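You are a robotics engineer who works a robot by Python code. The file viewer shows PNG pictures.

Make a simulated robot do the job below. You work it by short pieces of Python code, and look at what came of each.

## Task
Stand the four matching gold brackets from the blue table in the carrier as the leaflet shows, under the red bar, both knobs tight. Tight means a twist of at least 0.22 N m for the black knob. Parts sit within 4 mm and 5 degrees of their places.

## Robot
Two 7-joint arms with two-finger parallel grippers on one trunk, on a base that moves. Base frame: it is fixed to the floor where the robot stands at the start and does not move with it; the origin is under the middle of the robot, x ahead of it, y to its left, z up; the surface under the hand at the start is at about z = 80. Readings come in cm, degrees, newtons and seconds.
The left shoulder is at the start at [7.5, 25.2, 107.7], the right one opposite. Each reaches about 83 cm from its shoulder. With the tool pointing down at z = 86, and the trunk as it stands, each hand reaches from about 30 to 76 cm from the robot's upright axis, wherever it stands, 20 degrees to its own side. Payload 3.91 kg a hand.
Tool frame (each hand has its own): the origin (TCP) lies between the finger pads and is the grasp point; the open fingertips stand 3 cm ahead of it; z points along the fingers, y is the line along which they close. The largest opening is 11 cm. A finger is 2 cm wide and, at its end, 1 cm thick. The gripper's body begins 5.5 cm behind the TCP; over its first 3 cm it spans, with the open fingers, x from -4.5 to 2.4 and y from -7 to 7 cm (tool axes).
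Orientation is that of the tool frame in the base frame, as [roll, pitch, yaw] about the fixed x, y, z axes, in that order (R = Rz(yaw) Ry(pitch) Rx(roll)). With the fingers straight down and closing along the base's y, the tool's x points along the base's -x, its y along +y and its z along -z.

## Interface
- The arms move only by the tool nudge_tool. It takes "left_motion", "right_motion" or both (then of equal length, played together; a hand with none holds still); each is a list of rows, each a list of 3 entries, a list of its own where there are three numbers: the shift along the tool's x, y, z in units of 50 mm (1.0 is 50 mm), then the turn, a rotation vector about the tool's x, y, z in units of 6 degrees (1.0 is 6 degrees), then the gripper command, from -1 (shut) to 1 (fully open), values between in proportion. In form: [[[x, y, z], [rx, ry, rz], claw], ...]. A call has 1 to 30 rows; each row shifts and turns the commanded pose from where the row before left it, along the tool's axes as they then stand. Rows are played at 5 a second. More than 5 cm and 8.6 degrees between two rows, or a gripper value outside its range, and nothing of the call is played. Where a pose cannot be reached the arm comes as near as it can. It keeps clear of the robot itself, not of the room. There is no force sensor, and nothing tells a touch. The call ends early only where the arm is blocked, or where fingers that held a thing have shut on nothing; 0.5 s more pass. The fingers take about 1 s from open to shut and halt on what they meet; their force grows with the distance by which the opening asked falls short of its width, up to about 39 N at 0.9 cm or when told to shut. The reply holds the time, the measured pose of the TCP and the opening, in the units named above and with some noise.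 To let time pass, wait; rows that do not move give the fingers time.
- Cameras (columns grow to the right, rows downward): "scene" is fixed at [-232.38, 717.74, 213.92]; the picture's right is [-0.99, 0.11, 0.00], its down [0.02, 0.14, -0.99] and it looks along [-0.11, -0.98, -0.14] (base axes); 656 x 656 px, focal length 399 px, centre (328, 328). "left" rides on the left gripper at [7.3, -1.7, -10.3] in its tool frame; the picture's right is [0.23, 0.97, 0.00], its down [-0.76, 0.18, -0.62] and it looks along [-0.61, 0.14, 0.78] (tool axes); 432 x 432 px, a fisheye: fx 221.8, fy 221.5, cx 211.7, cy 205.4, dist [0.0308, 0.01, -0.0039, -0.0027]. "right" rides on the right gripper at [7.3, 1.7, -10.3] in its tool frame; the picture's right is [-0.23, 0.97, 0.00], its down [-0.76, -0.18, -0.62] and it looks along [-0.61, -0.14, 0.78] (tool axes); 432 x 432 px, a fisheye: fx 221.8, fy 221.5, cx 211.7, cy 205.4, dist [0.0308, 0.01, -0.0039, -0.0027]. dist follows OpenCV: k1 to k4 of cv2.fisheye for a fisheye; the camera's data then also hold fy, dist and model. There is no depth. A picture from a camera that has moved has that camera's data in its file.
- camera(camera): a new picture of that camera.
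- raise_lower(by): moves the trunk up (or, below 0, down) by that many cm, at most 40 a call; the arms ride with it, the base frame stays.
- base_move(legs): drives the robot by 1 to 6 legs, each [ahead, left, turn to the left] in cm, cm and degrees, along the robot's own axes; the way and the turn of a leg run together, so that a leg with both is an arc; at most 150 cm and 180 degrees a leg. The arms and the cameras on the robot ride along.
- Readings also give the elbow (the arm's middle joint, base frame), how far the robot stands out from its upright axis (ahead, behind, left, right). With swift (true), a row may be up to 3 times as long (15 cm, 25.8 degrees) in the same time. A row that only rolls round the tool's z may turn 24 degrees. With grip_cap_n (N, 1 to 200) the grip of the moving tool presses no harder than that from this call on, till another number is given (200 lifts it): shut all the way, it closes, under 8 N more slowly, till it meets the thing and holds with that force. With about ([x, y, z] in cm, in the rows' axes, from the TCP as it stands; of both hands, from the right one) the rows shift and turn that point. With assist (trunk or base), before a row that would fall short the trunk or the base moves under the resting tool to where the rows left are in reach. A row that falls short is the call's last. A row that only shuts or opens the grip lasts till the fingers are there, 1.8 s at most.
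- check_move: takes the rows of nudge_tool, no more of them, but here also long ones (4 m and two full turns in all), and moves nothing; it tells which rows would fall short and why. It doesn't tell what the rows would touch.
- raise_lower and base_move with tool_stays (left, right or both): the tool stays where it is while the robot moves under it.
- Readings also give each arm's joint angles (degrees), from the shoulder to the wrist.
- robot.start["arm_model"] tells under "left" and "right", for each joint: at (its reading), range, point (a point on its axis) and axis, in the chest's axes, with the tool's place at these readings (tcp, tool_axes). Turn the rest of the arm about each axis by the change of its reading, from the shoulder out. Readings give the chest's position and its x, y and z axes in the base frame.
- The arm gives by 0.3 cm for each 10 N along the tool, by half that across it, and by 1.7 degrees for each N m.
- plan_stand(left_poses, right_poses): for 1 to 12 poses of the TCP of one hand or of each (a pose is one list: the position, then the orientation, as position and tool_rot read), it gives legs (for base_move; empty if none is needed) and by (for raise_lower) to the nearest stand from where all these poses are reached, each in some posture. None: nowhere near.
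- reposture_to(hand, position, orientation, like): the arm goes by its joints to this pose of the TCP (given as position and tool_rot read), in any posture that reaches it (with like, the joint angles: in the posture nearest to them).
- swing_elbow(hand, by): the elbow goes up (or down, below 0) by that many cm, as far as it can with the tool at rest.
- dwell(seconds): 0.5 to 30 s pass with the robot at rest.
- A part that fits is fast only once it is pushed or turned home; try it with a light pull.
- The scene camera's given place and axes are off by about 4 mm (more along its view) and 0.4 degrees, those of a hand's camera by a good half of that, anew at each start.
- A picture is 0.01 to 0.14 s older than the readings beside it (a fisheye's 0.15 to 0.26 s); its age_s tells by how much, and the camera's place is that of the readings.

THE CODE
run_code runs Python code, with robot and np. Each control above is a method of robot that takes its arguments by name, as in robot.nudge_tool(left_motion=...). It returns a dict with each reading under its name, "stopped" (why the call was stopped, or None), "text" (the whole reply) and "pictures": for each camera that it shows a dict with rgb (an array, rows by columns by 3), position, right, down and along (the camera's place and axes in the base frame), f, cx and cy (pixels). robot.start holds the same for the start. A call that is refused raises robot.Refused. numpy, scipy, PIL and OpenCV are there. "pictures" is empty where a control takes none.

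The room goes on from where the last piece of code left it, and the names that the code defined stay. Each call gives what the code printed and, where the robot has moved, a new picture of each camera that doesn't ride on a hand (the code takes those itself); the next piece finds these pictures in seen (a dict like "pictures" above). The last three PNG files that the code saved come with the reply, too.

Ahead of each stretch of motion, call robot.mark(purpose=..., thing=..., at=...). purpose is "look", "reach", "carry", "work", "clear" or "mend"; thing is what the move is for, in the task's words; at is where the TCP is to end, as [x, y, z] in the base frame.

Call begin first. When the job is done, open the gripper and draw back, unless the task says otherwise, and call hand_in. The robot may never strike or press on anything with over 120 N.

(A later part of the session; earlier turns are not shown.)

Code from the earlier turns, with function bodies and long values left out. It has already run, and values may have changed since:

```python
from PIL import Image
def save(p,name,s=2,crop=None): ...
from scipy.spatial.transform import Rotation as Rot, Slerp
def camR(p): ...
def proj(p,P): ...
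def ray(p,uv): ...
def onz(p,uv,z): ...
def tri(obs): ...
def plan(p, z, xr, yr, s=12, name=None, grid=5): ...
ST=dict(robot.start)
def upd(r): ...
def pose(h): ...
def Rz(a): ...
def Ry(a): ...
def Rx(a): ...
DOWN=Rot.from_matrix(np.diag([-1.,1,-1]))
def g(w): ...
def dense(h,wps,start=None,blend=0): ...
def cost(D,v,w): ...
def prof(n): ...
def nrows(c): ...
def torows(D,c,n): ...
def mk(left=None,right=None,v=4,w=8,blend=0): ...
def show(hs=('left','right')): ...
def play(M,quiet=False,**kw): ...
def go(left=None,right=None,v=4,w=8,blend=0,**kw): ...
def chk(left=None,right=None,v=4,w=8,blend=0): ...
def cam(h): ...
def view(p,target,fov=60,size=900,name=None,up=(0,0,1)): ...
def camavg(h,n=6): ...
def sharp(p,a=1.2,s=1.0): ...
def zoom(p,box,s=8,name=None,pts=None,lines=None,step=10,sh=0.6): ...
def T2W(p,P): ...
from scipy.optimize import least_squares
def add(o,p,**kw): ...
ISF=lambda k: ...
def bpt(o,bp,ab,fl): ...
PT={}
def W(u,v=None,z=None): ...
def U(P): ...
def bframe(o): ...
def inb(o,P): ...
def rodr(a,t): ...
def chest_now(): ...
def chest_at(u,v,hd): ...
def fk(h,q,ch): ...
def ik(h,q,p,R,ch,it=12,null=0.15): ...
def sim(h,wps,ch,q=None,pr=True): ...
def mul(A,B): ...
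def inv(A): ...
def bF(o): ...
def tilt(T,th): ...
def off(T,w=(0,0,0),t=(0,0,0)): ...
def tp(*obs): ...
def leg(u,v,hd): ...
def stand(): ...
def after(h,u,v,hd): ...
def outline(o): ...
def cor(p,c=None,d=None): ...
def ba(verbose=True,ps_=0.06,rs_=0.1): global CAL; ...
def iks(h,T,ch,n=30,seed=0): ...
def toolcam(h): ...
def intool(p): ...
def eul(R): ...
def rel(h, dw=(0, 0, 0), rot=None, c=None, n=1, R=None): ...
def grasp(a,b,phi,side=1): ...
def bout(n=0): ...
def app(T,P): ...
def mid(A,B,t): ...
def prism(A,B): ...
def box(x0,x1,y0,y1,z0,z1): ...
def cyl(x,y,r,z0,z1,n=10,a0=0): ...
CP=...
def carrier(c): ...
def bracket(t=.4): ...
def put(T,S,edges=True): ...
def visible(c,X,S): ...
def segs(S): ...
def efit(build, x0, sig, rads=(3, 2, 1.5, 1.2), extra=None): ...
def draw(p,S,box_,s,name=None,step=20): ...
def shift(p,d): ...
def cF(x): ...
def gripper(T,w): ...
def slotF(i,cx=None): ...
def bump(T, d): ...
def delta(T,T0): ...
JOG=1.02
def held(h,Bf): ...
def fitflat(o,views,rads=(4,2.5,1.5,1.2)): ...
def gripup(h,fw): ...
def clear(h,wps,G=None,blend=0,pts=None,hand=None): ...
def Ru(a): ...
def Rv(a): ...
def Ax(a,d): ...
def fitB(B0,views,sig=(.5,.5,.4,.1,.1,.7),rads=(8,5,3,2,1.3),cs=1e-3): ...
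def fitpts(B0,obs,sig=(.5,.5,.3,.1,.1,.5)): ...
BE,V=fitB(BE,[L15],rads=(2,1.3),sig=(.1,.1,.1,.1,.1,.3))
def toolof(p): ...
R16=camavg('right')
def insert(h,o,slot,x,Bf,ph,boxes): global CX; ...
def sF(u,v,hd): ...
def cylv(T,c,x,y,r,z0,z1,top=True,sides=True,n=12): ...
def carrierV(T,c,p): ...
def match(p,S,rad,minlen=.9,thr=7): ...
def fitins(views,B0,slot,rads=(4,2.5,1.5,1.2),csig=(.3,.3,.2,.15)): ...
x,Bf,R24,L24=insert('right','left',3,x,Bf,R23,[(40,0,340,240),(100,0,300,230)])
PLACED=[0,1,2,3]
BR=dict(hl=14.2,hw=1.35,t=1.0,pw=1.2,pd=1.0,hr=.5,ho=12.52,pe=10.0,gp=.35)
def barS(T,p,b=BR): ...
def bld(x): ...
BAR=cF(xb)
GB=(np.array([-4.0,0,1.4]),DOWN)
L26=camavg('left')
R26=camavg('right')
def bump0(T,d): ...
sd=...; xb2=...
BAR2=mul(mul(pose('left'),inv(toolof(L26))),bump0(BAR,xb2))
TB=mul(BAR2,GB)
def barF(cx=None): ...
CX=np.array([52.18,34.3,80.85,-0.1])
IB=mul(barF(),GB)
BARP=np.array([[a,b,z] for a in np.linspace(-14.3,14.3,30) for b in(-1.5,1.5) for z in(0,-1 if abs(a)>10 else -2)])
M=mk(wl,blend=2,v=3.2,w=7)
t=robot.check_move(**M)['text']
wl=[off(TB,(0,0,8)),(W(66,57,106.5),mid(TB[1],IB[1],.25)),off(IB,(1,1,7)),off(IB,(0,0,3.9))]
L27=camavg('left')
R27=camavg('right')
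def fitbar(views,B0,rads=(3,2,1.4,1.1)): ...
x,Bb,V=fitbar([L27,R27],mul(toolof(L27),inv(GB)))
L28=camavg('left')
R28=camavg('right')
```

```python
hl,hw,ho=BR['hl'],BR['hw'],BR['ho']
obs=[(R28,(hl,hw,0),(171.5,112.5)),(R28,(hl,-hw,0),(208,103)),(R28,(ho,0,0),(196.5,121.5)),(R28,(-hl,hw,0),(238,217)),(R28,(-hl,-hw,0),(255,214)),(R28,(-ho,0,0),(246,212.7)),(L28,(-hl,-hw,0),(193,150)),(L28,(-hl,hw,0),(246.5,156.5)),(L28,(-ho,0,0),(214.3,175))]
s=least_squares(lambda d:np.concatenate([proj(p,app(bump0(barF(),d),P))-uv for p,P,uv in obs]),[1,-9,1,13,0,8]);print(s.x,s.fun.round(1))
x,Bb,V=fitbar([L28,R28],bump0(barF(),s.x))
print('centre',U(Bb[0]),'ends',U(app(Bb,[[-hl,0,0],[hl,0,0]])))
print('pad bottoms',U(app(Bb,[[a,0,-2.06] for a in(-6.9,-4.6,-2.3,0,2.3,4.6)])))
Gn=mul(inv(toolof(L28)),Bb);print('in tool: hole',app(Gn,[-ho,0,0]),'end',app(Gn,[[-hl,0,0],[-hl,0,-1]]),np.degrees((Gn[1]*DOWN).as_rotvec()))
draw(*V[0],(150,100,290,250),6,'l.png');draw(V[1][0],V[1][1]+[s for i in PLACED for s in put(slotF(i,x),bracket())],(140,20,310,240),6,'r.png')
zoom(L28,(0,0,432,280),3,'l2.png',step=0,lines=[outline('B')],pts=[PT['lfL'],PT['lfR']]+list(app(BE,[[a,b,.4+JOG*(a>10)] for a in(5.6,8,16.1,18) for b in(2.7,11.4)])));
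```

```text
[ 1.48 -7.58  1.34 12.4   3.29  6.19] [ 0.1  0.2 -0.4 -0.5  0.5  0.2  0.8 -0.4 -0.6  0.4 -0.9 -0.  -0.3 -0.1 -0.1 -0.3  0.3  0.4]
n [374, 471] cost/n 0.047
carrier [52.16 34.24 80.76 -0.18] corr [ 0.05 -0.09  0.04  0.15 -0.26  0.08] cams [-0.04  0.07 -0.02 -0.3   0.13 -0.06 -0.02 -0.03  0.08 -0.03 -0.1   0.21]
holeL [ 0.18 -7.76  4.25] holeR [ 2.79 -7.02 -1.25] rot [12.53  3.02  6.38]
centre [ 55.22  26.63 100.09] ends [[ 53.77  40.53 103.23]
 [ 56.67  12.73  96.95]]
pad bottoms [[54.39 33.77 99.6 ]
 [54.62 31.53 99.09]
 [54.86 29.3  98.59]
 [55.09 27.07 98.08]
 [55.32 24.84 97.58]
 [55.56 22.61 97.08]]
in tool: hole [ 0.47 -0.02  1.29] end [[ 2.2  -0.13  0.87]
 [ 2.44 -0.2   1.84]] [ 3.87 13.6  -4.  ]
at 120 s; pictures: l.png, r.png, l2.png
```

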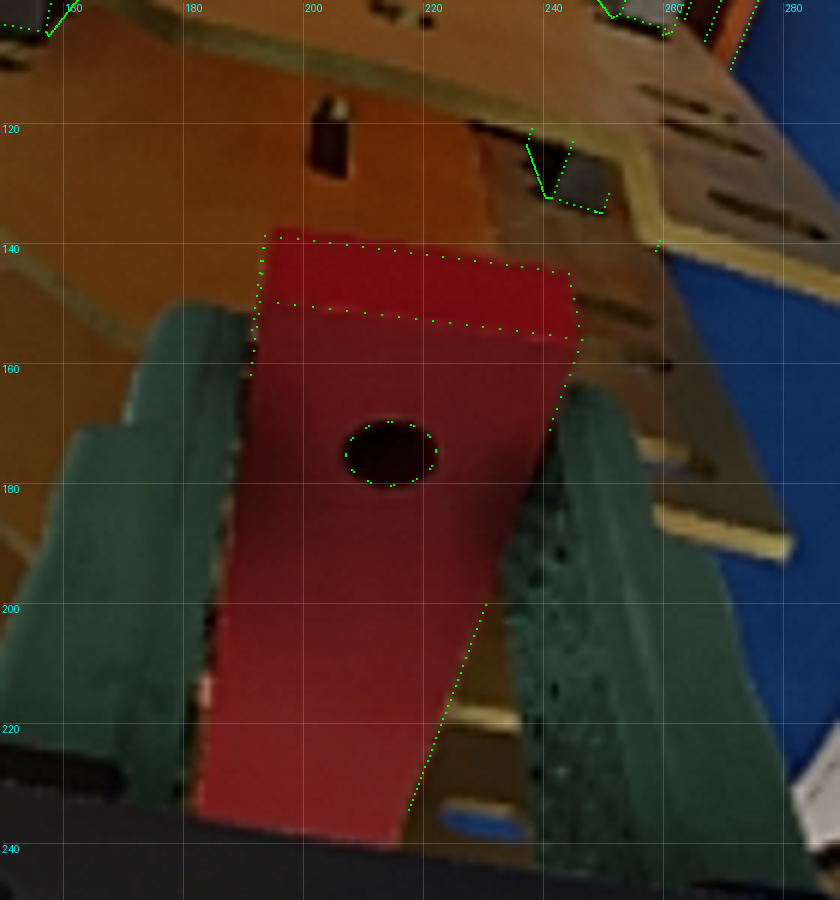

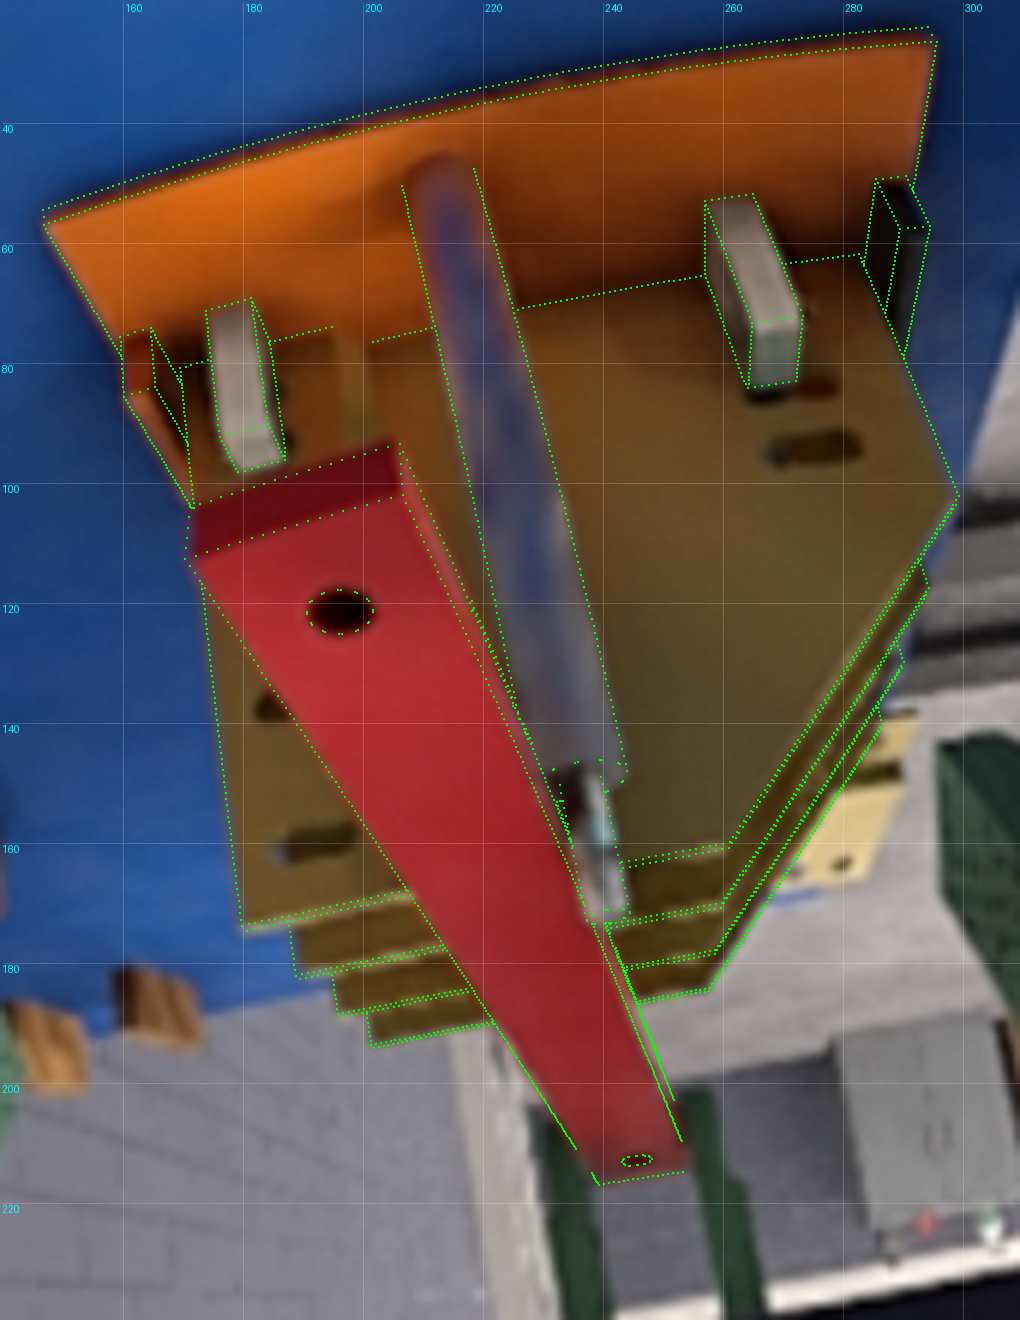

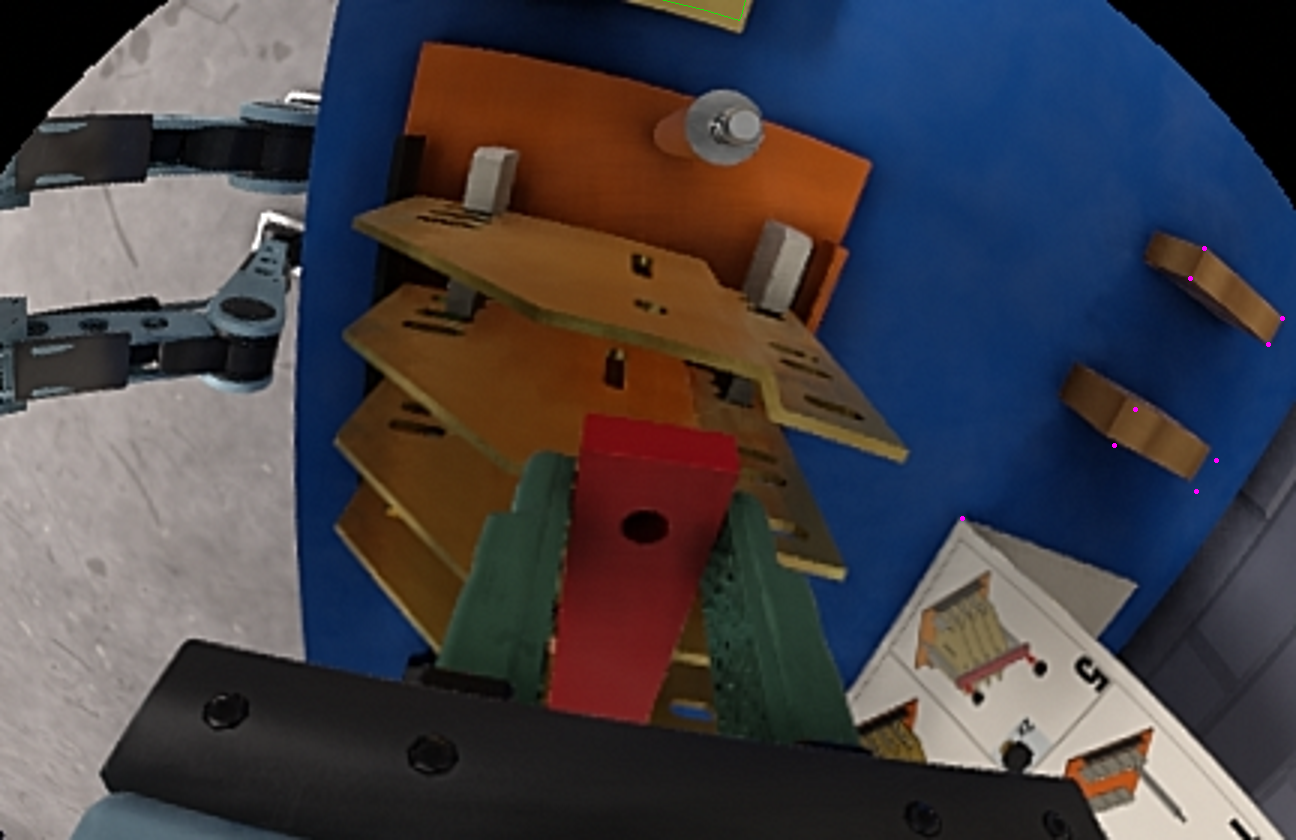

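```python
Rb_=Rz(180)*Ry(-32)*DOWN
GRb=(np.array([ho,0,-.5])-Rb_.apply([0,0,.9]),Rb_)
Bbr=mul(mul(pose('right'),inv(toolof(V[1][0]))),Bb);TG=mul(Bbr,GRb);print(U(TG[0]),U(TG[1].apply([0,0,1])))
wr=[(*off(TG,(0,-.5,3.5)),g(7)),(*TG,g(5.5))]
clear('right',wr);t=robot.check_move(**mk(None,wr))['text'];print(t);assert t.startswith('every')
robot.mark(purpose='mend',thing='red bar',at=TG[0].tolist())
go(None,wr,v=1.8,w=3,blend=1.5)
L29=camavg('left');R29=camavg('right');x,Bb,V=fitbar([L29,R29],Bb,rads=(5,3,2,1.3))
Gn=mul(inv(Bb),toolof(V[1][0]));print(Gn[0]-GRb[0],np.degrees((Gn[1]*GRb[1].inv()).as_rotvec()))
draw(*V[1],(100,60,330,260),5,'r.png');
```

```text
[56.72 13.61 97.49] [-0.11  0.69 -0.71]
{'hand': {'postL': 31.3, 'postR': 6.5, 'leaf': 20.8, 'placed': 10.8, 'zmin': 95.5, 'umax': 65.2}}
every row is in reach
right [57.76, -7.82, 97.54] [176.6, 44.2, -107.3] w 5.45 q [126.0, 37.3, -90.9, 86.9, 132.5, -69.4, -60.5] el [25.19, -28.6, 109.76]
t 122.3 base [15.19, 26.39, -29.4] chest [20.07, 23.46, 108.75] stopped None
n [388, 436] cost/n 0.063
carrier [52.06 34.31 80.89 -0.29] corr [-0.09 -0.04  0.   -0.24 -0.15  0.16] cams [-0.13  0.06 -0.03 -0.24 -0.09 -0.03 -0.16 -0.02  0.07 -0.04 -0.09  0.18]
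holeL [ 0.12 -7.86  4.06] holeR [ 2.87 -7.14 -1.32] rot [12.28  2.89  6.67]
[-0.14  0.11 -0.04] [-0.31  0.08 -0.39]
at 122 s; pictures: scene, r.png
```

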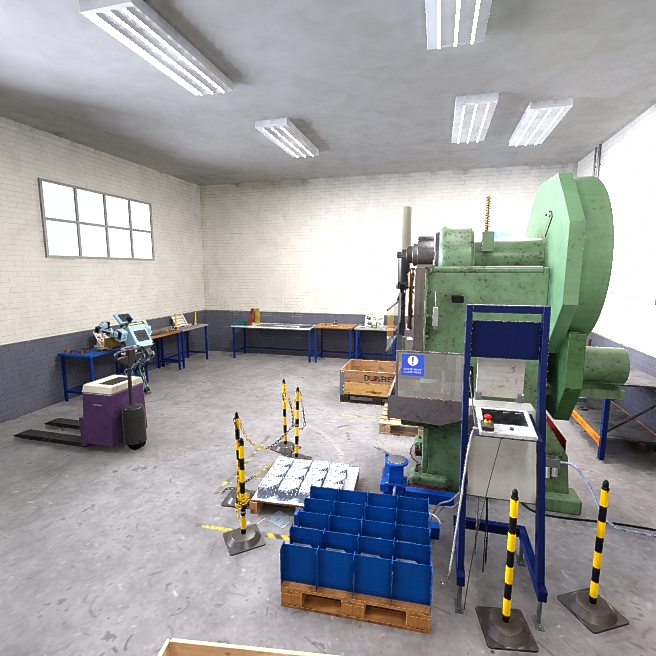

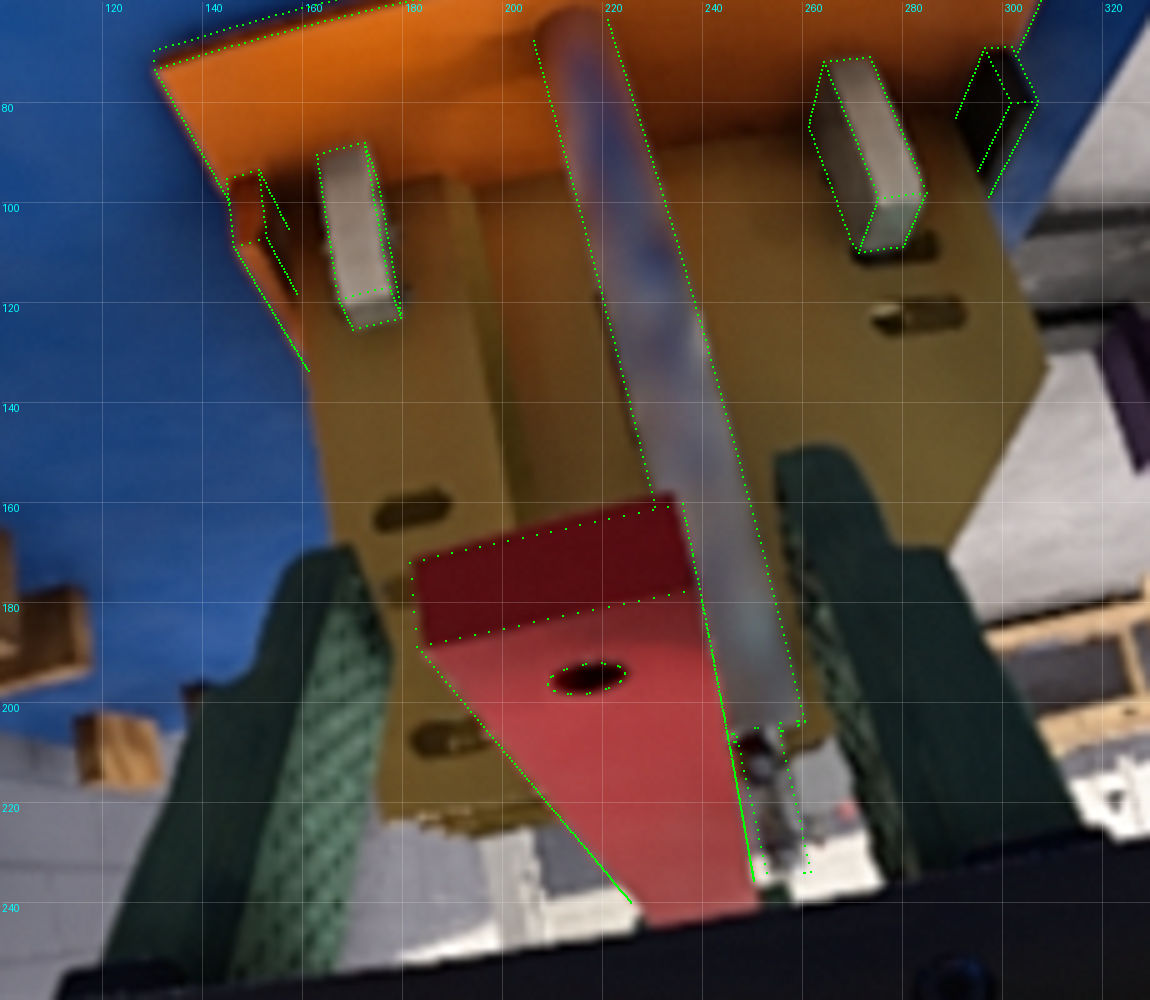

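```python
BR['t']=1.1
play({'right_motion':rel('right',c=-1)});assert 2.7<ST['right_grip_width']<3.3
def poserows(Ts,c): return [[(a[1].inv().apply(b[0]-a[0])/5).tolist(),(np.degrees((a[1].inv()*b[1]).as_rotvec())/6).tolist(),c] for a,b in zip(Ts[:-1],Ts[1:])]
PIV=np.array([-ho+.4,0,-.5])
def barmove(B0,B1,n,RL=None,rigidL=False):
    s=prof(n);s/=s[-1];p0=app(B0,PIV);p1=app(B1,PIV);TR=pose('right');TL=(pose('left')[0],RL or pose('left')[1]);Ls=[];Rs=[]
    for t in s:
        R=mid(B0[1],B1[1],t);p=p0+(p1-p0)*t;D=mul((p-R.apply(PIV),R),inv(B0));Rs.append(mul(D,TR));Ls.append(mul(D,TL) if rigidL else (TL[0]+p-p0,TL[1]))
    return {'left_motion':poserows(Ls,-1),'right_motion':poserows(Rs,-1)}
R1_=Rz(6.4)*barF()[1];B1=(app(Bb,PIV)+[0,0,1]-R1_.apply(PIV),R1_)
M=barmove(Bb,B1,7,IB[1]);t=robot.check_move(**M)['text'];print(t);assert t.startswith('every')
play(M)
L30=camavg('left');R30=camavg('right');x,Bb,V=fitbar([L30,R30],B1,rads=(6,4,3,2,1.3))
draw(*V[0],(120,0,330,250),4,'l.png');draw(*V[1],(100,20,330,260),4,'r.png');
```

```text
right [57.86, -7.83, 97.53] [177.2, 44.4, -106.9] w 3.0 q [125.8, 37.4, -90.7, 87.0, 132.2, -69.2, -60.7] el [25.19, -28.6, 109.76]
t 123.0 base [15.19, 26.39, -29.4] chest [20.08, 23.46, 108.75] stopped None
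every row is in reach
left [63.91, 16.09, 105.25] [179.0, 1.4, 70.5] w 3.11 q [141.1, 36.5, -85.9, 103.9, 108.7, -99.7, -10.5] el [65.53, 46.59, 117.04]
right [57.52, -8.2, 103.99] [179.7, 31.4, -105.2] w 2.99 q [138.7, 33.7, -93.9, 85.9, 128.9, -77.4, -53.1] el [25.98, -27.29, 115.98]
t 124.9 base [15.19, 26.4, -29.4] chest [20.05, 23.46, 108.43] stopped None
n [398, 331] cost/n 0.047
carrier [52.19 34.21 80.87 -0.15] corr [-0.16 -0.17 -0.04 -0.58  0.04 -0.09] cams [-0.04  0.07 -0.04 -0.05  0.   -0.06 -0.07 -0.04  0.09 -0.01 -0.06  0.15]
holeL [-0.09 -8.03  4.74] holeR [ 2.68 -7.89  4.99] rot [-0.58  0.07  6.36]
at 125 s; pictures: scene, l.png, r.png
```

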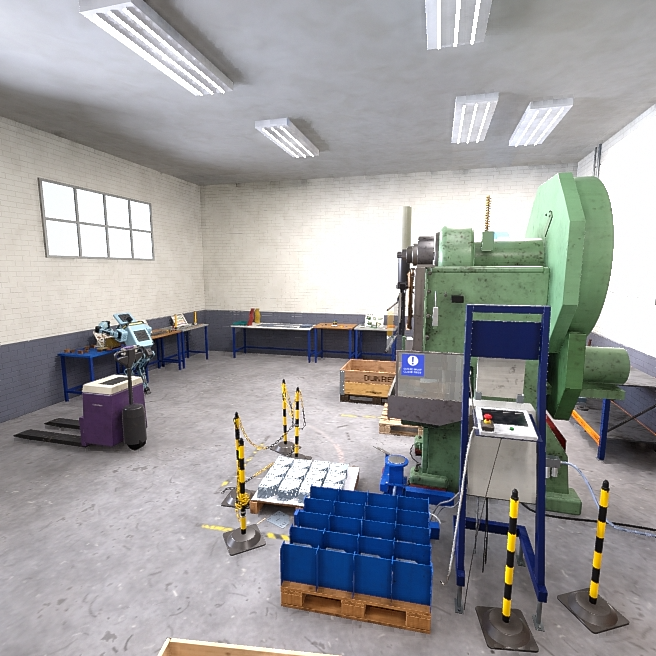

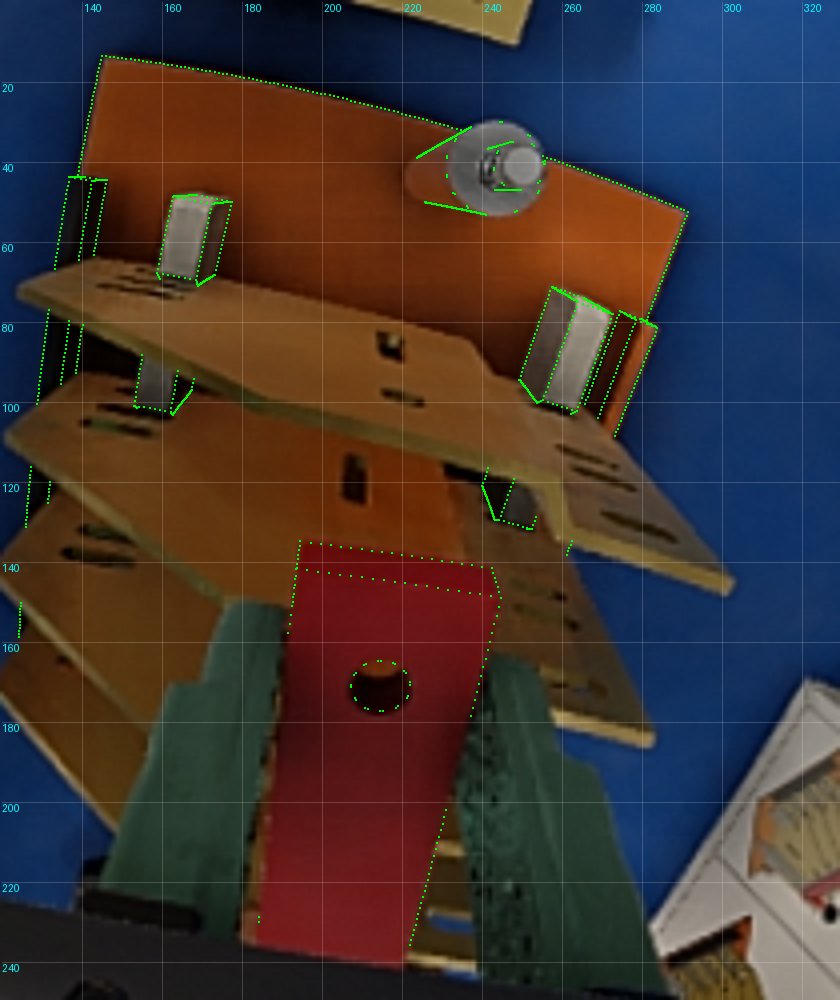

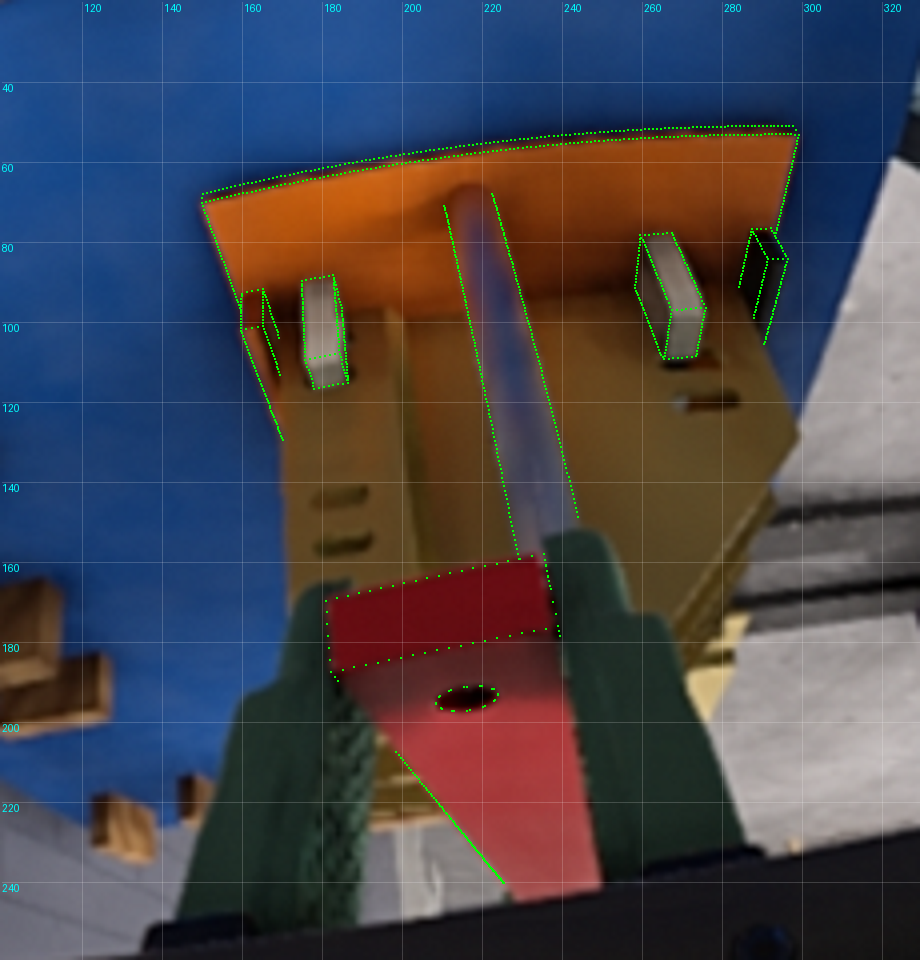

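```python
def barpath(Bs,ns,RL=None,rigidL=False):
    TR=pose('right');TL=(pose('left')[0],RL or pose('left')[1]);Ls=[TL];Rs=[TR];q0=app(Bs[0],PIV)
    for B0,B1,n in zip(Bs[:-1],Bs[1:],ns):
        p0=app(B0,PIV);p1=app(B1,PIV)
        for t in np.arange(1,n+1)/n:
            R=mid(B0[1],B1[1],t);p=p0+(p1-p0)*t;D=mul((p-R.apply(PIV),R),inv(Bs[0]));Rs.append(mul(D,TR));Ls.append(mul(D,TL) if rigidL else (TL[0]+p-q0,TL[1]))
    return {'left_motion':poserows(Ls,-1),'right_motion':poserows(Rs,-1)}
T=barF(x);robot.mark(purpose='carry',thing='red bar',at=W(53.7,46.4,100).tolist())
M=barpath([Bb,off(T,(0,-4,4.9)),off(T,(0,-.7,4.5)),off(T,(0,0,3.5))],[4,3,2],IB[1]);t=robot.check_move(**M)['text'];print(t);assert t.startswith('every')
GLb=mul(inv(Bb),toolof(V[0][0]));play(M)
L31=camavg('left');R31=camavg('right');x,Bb,V=fitbar([L31,R31],off(T,(0,0,3.5)),rads=(6,4,3,2,1.3))
draw(*V[0],(120,60,330,250),5,'l.png');draw(*V[1],(120,20,330,250),5,'r.png');
```

```text
every row is in reach
left [66.77, 23.56, 103.66] [179.7, 0.9, 68.7] w 2.97 q [139.7, 49.3, -86.3, 109.8, 107.6, -101.3, -19.2] el [65.11, 53.86, 115.06]
right [57.87, 0.09, 102.48] [-180.0, 32.1, -110.9] w 2.99 q [139.5, 28.9, -95.7, 95.6, 124.4, -64.8, -36.2] el [28.08, -25.56, 116.9]
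t 127.2 base [15.19, 26.39, -29.4] chest [20.03, 23.48, 108.61] stopped None
n [359, 331] cost/n 0.049
carrier [52.16 34.3  80.91 -0.07] corr [-0.02  0.06 -0.14 -0.45 -0.04  0.51] cams [-0.07  0.1  -0.03 -0.07 -0.1  -0.04 -0.06 -0.05  0.09 -0.06 -0.08  0.16]
holeL [-0.08 -0.05  3.22] holeR [ 0.11 -0.05  3.42] rot [-0.45 -0.04  0.43]
at 127 s; pictures: scene, l.png, r.png
```

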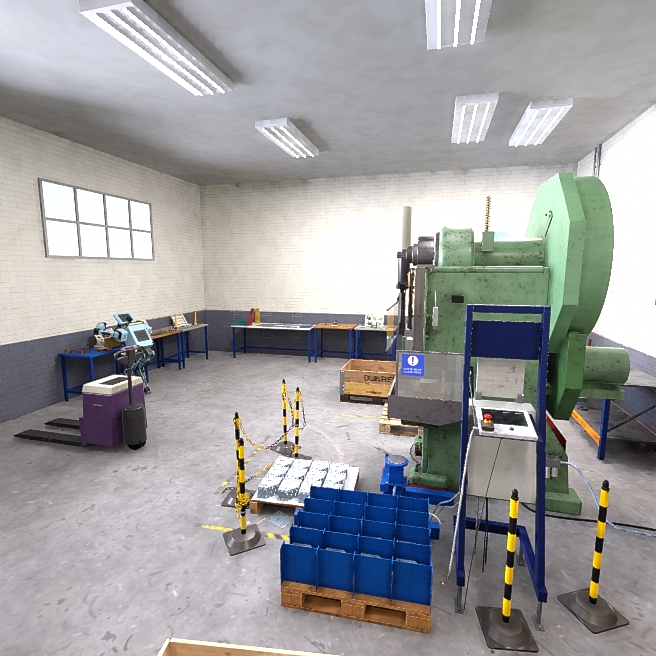

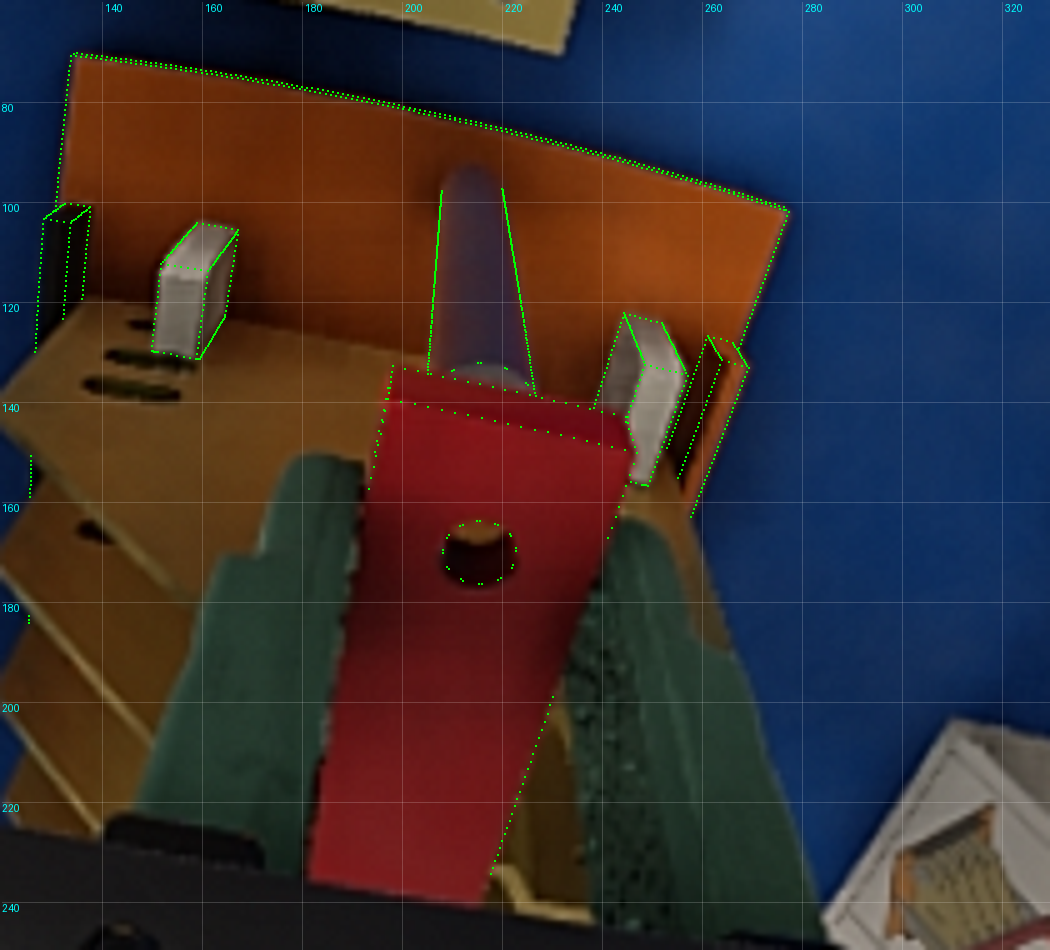

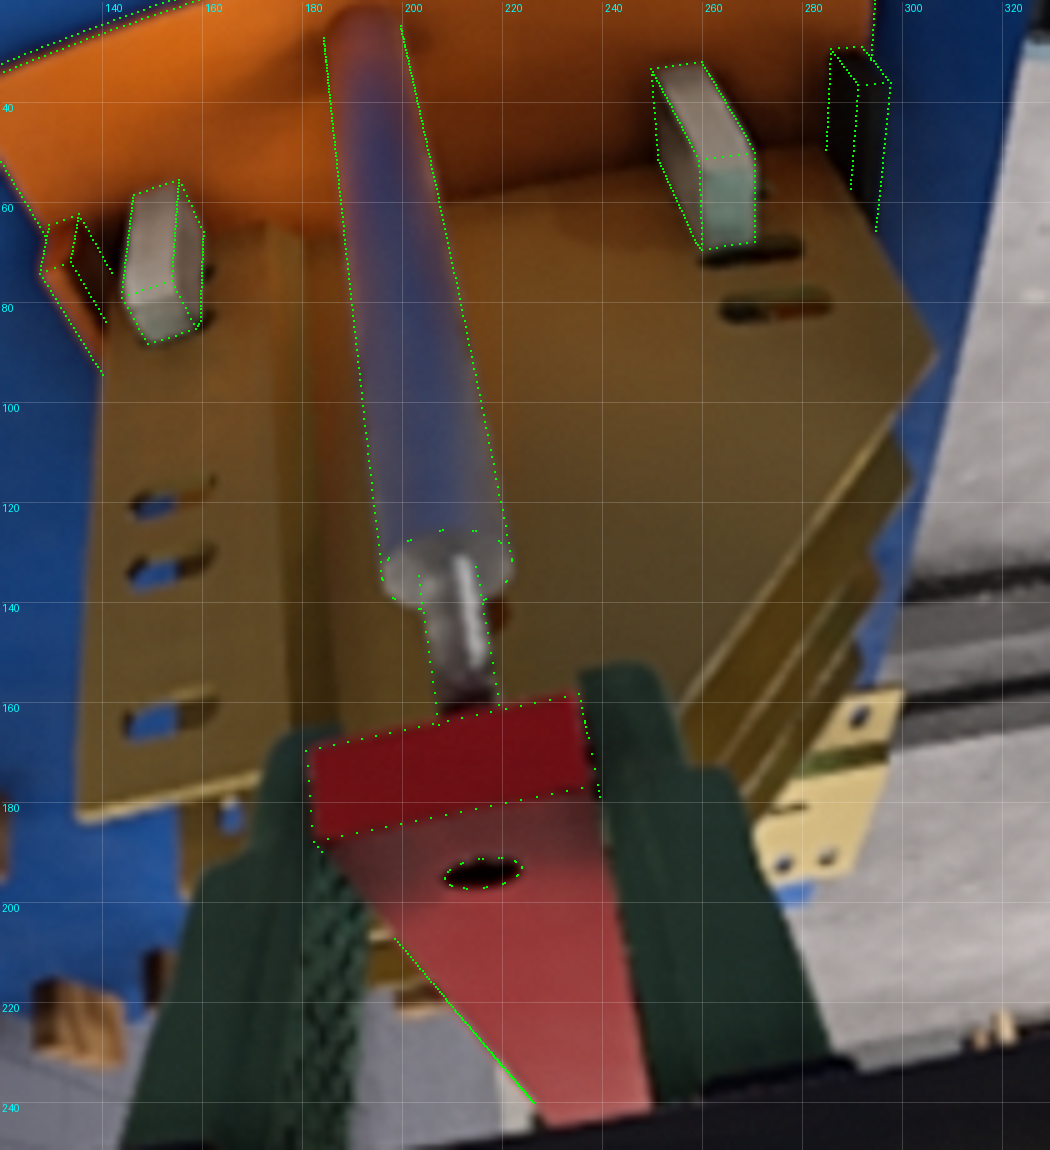

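```python
pl,pr=pose('left')[0],pose('right')[0]
play({'left_motion':rel('left',(.08,.05,-.1))+rel('left',(0,0,-.95),n=3),'right_motion':rel('right',(-.11,.05,-.3))+rel('right',(0,0,-.95),n=3)})
print(U(pose('left')[0]-pl),U(pose('right')[0]-pr))
L32=camavg('left');R32=camavg('right');x,Bb,V=fitbar([L32,R32],off(T,(0,0,2.3)),rads=(6,4,3,2,1.3))
draw(*V[0],(120,60,330,250),4,'l.png');draw(*V[1],(120,20,330,250),4,'r.png');
```

```text
left [66.83, 23.56, 103.22] [179.4, 1.0, 68.5] w 2.97 q [138.9, 49.6, -86.4, 110.2, 106.6, -100.7, -19.5] el [64.7, 53.87, 114.92]
right [57.83, 0.17, 102.09] [-179.5, 32.4, -110.9] w 2.99 q [138.9, 29.3, -95.8, 96.4, 123.4, -63.7, -35.6] el [27.64, -25.47, 116.38]
t 128.1 base [15.2, 26.39, -29.4] chest [19.94, 23.56, 108.62] stopped None
[ 0.06  0.02 -0.44] [-0.07  0.06 -0.39]
n [359, 309] cost/n 0.057
carrier [52.16 34.28 80.82 -0.12] corr [-0.    0.12  0.36 -0.08 -0.03  0.11] cams [-0.07  0.05  0.08 -0.01 -0.17 -0.05 -0.03  0.04  0.1   0.04  0.1   0.32]
holeL [0.   0.04 2.69] holeR [0.04 0.04 2.73] rot [-0.08 -0.03  0.09]
at 128 s; pictures: scene, l.png, r.png
```

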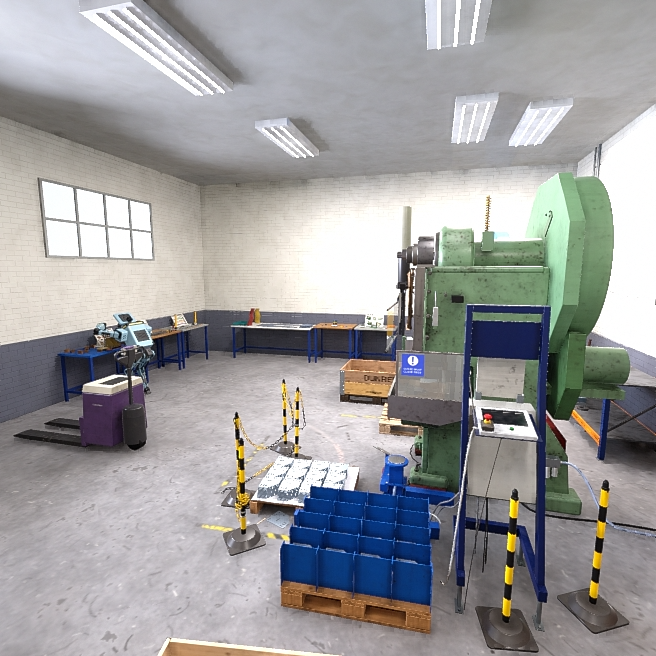

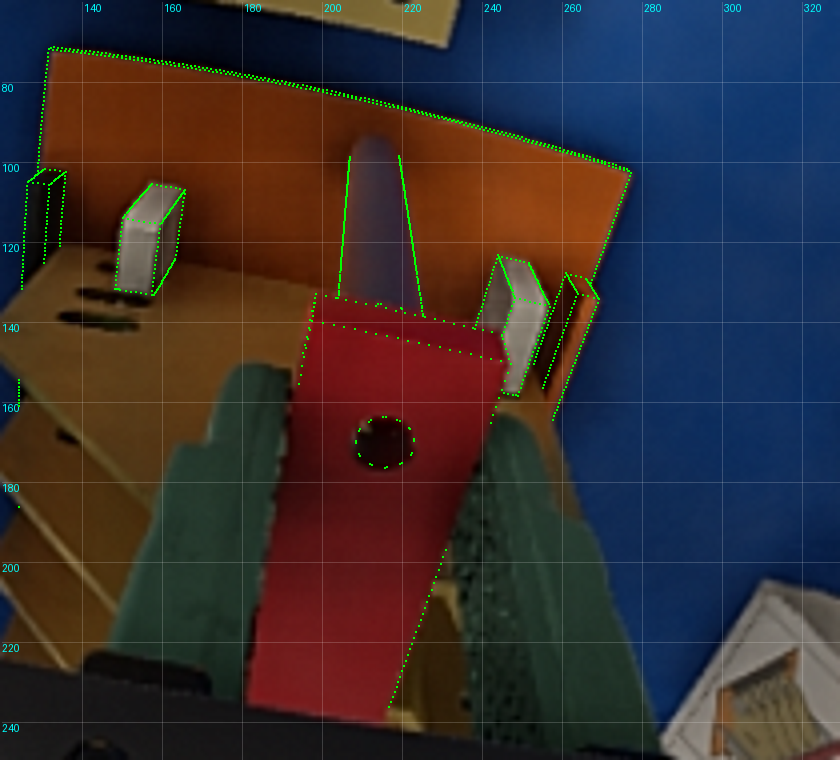

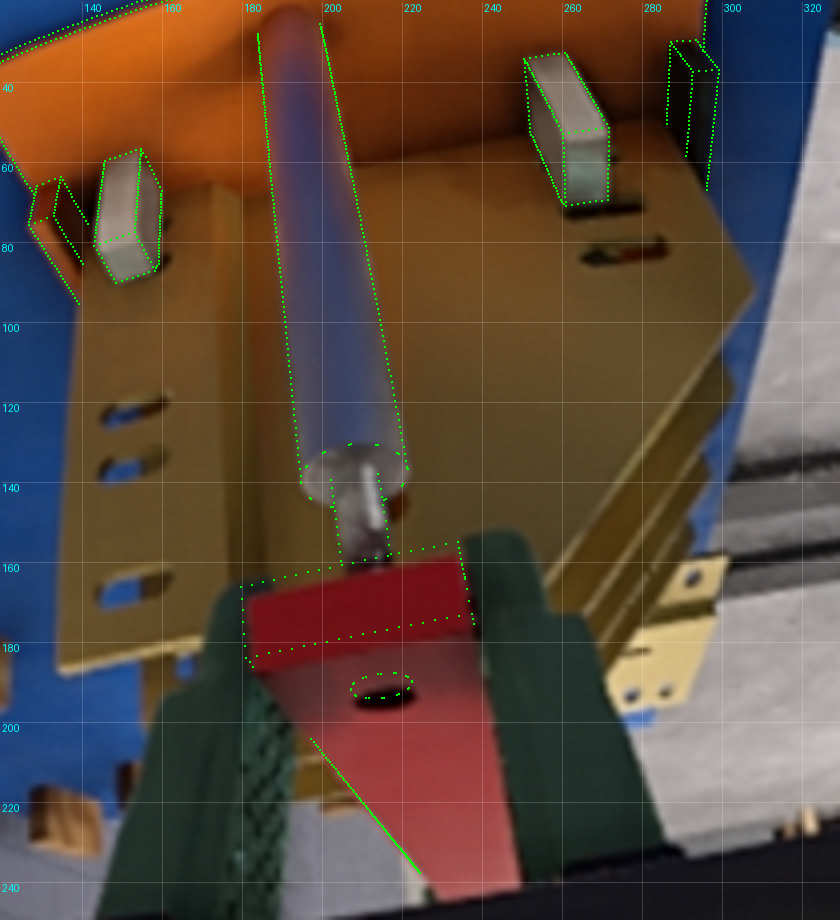

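```python
x,Bb,V=fitbar([L32,R32],bump0(off(T,(0,0,2.85)),[0,0,0,-.5,0,0]),rads=(3,2,1.3,1))
draw(*V[0],(180,110,260,190),10,'l.png');draw(*V[1],(170,115,250,205),10,'r.png')
a=zoom(L28,(222,24,262,60),16,step=0);b=zoom(L32,(196,152,236,188),16,step=0);c=zoom(R16,(90,170,140,210),14,step=0);d=zoom(R24,(128,185,168,230),13,step=0)
im=Image.new('RGB',(1400,1180));im.paste(a,(0,0));im.paste(Image.fromarray(np.clip(np.array(b)*3.,0,255).astype(np.uint8)),(700,0));im.paste(c,(0,590));im.paste(d,(710,590));im.save('z.png')
```

```text
n [346, 316] cost/n 0.048
carrier [52.18 34.29 80.85 -0.09] corr [-0.01  0.14 -0.05 -0.13 -0.02  0.1 ] cams [-0.07  0.04  0.06 -0.04 -0.14 -0.06 -0.04  0.06  0.07 -0.04  0.06  0.37]
holeL [-0.01  0.05  2.68] holeR [0.01 0.05 2.95] rot [-0.63 -0.02  0.04]
at 128 s; pictures: l.png, r.png, z.png
```

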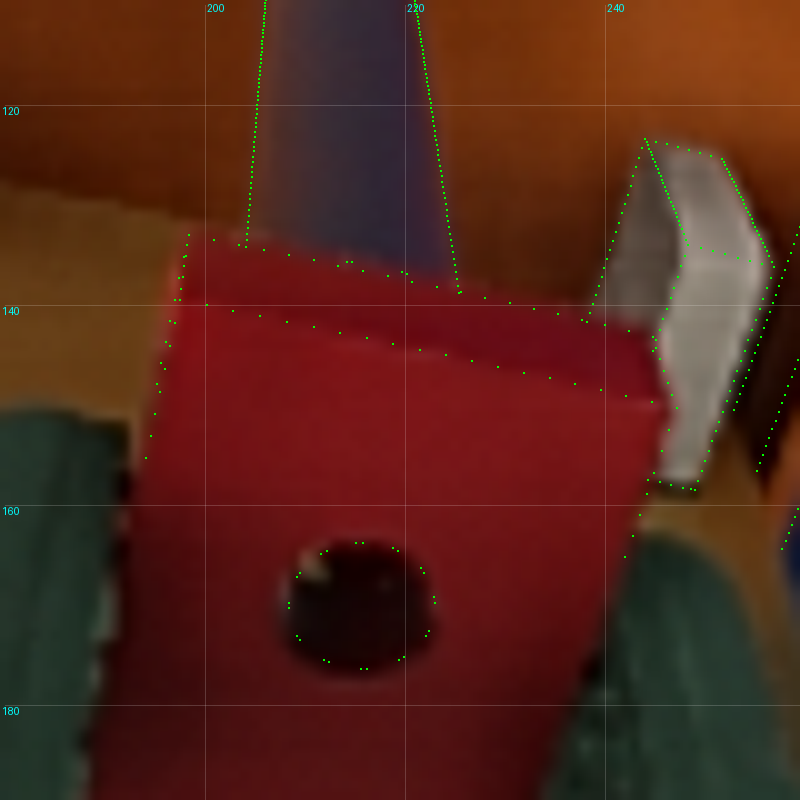

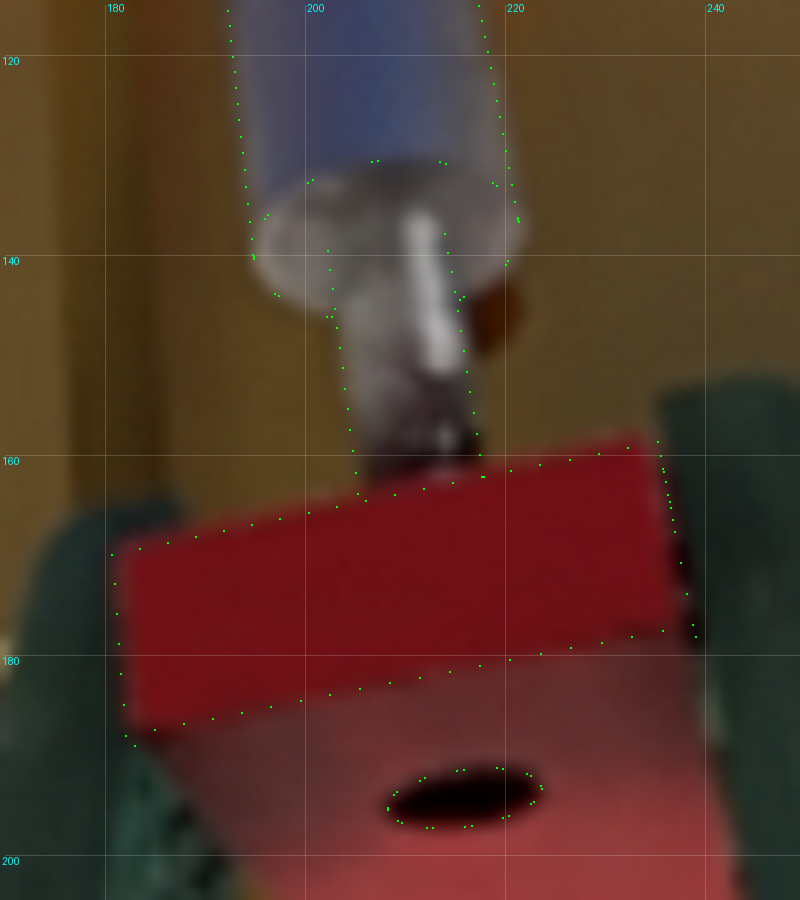

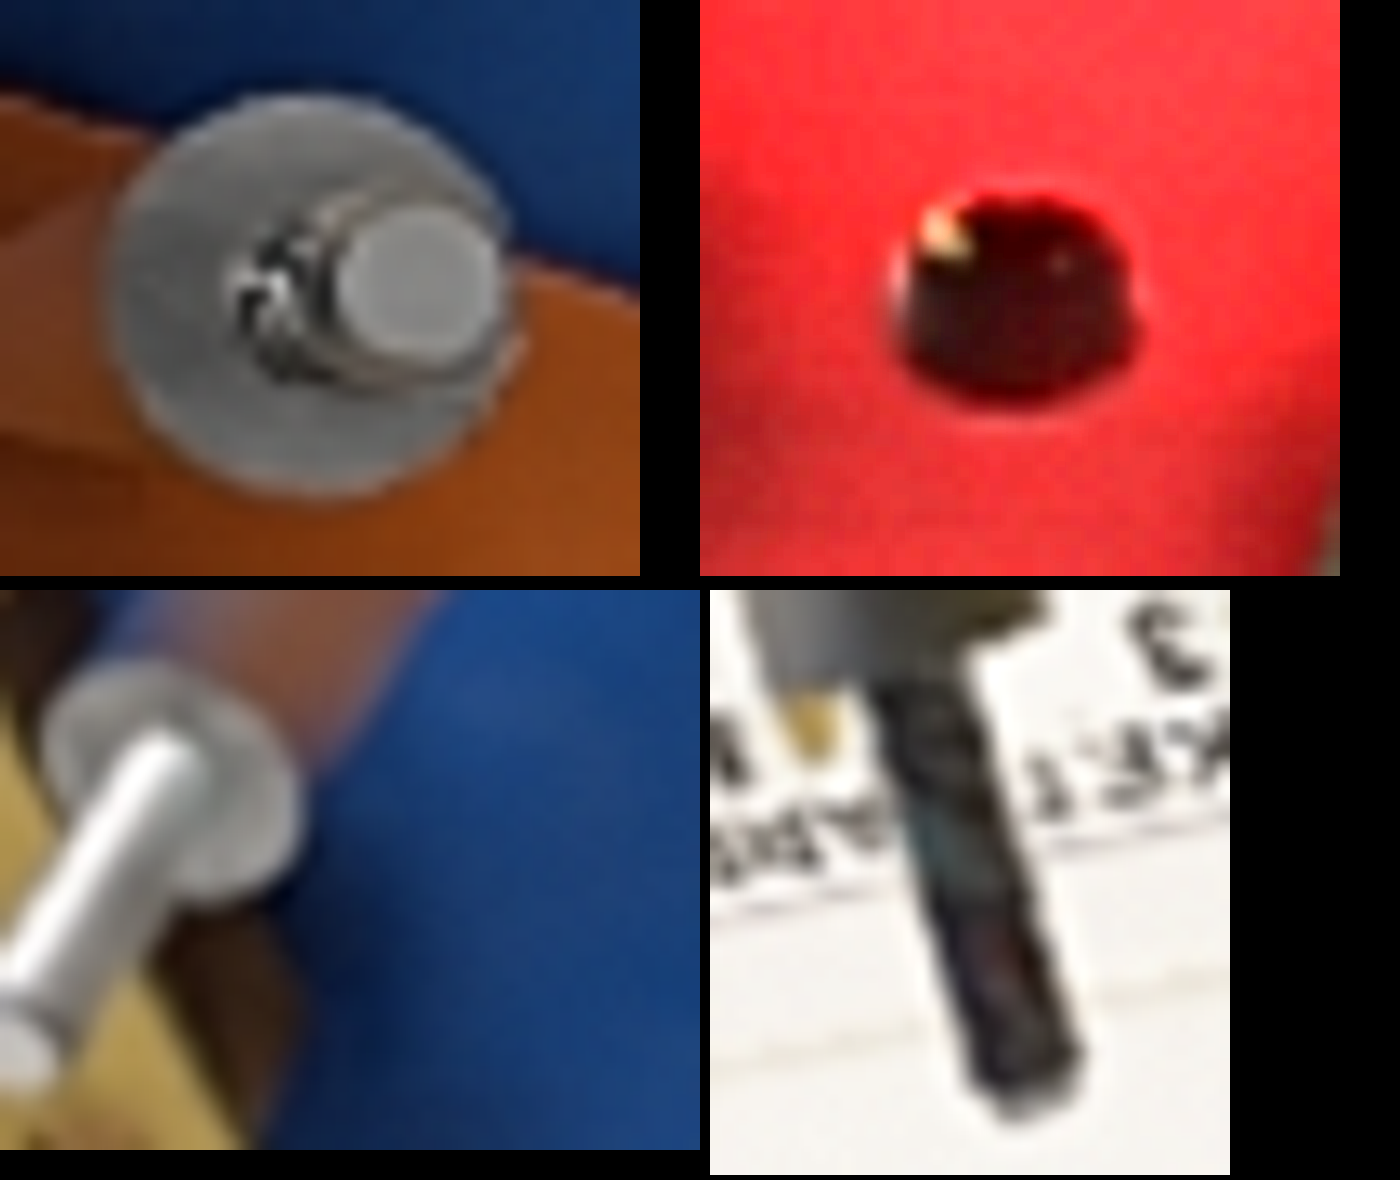

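```python
pl,pr=pose('left')[0],pose('right')[0]
play({'left_motion':rel('left',(0,0,.62))+rel('left',(.02,-.18,0))+rel('left')+rel('left',(0,0,-.6),n=2),'right_motion':rel('right',(0,0,.85))+rel('right',(0,-.18,0))+rel('right')+rel('right',(0,0,-.6),n=2)})
dl,dr=U(pose('left')[0]-pl),U(pose('right')[0]-pr);print(dl,dr)
L33=camavg('left');R33=camavg('right');x,Bb,V=fitbar([L33,R33],off(Bb,(dl+dr)/2),rads=(4,3,2,1.3))
draw(*V[0],(180,110,260,190),8,'l.png');draw(*V[1],(170,115,250,205),8,'r.png');
```

```text
left [66.74, 23.26, 102.81] [179.8, 1.0, 68.2] w 2.97 q [138.4, 49.2, -86.3, 110.1, 106.5, -100.7, -19.6] el [65.49, 53.83, 114.95]
right [57.61, 0.02, 101.64] [-180.0, 32.5, -111.7] w 2.99 q [138.4, 29.8, -95.6, 97.1, 122.9, -63.7, -35.0] el [27.63, -25.88, 116.4]
t 129.6 base [15.19, 26.4, -29.4] chest [20.05, 23.55, 108.64] stopped None
[ 0.03 -0.31 -0.41] [-0.15 -0.22 -0.45]
n [365, 338] cost/n 0.053
carrier [52.17 34.3  80.93 -0.14] corr [ 0.02  0.08  0.09 -0.28  0.02 -0.39] cams [-0.15  0.06 -0.02 -0.07 -0.12 -0.07 -0.13 -0.04  0.1  -0.1  -0.09  0.16]
holeL [ 0.03 -0.16  2.19] holeR [-0.1  -0.15  2.59] rot [-0.91 -0.   -0.3 ]
at 130 s; pictures: scene, l.png, r.png
```

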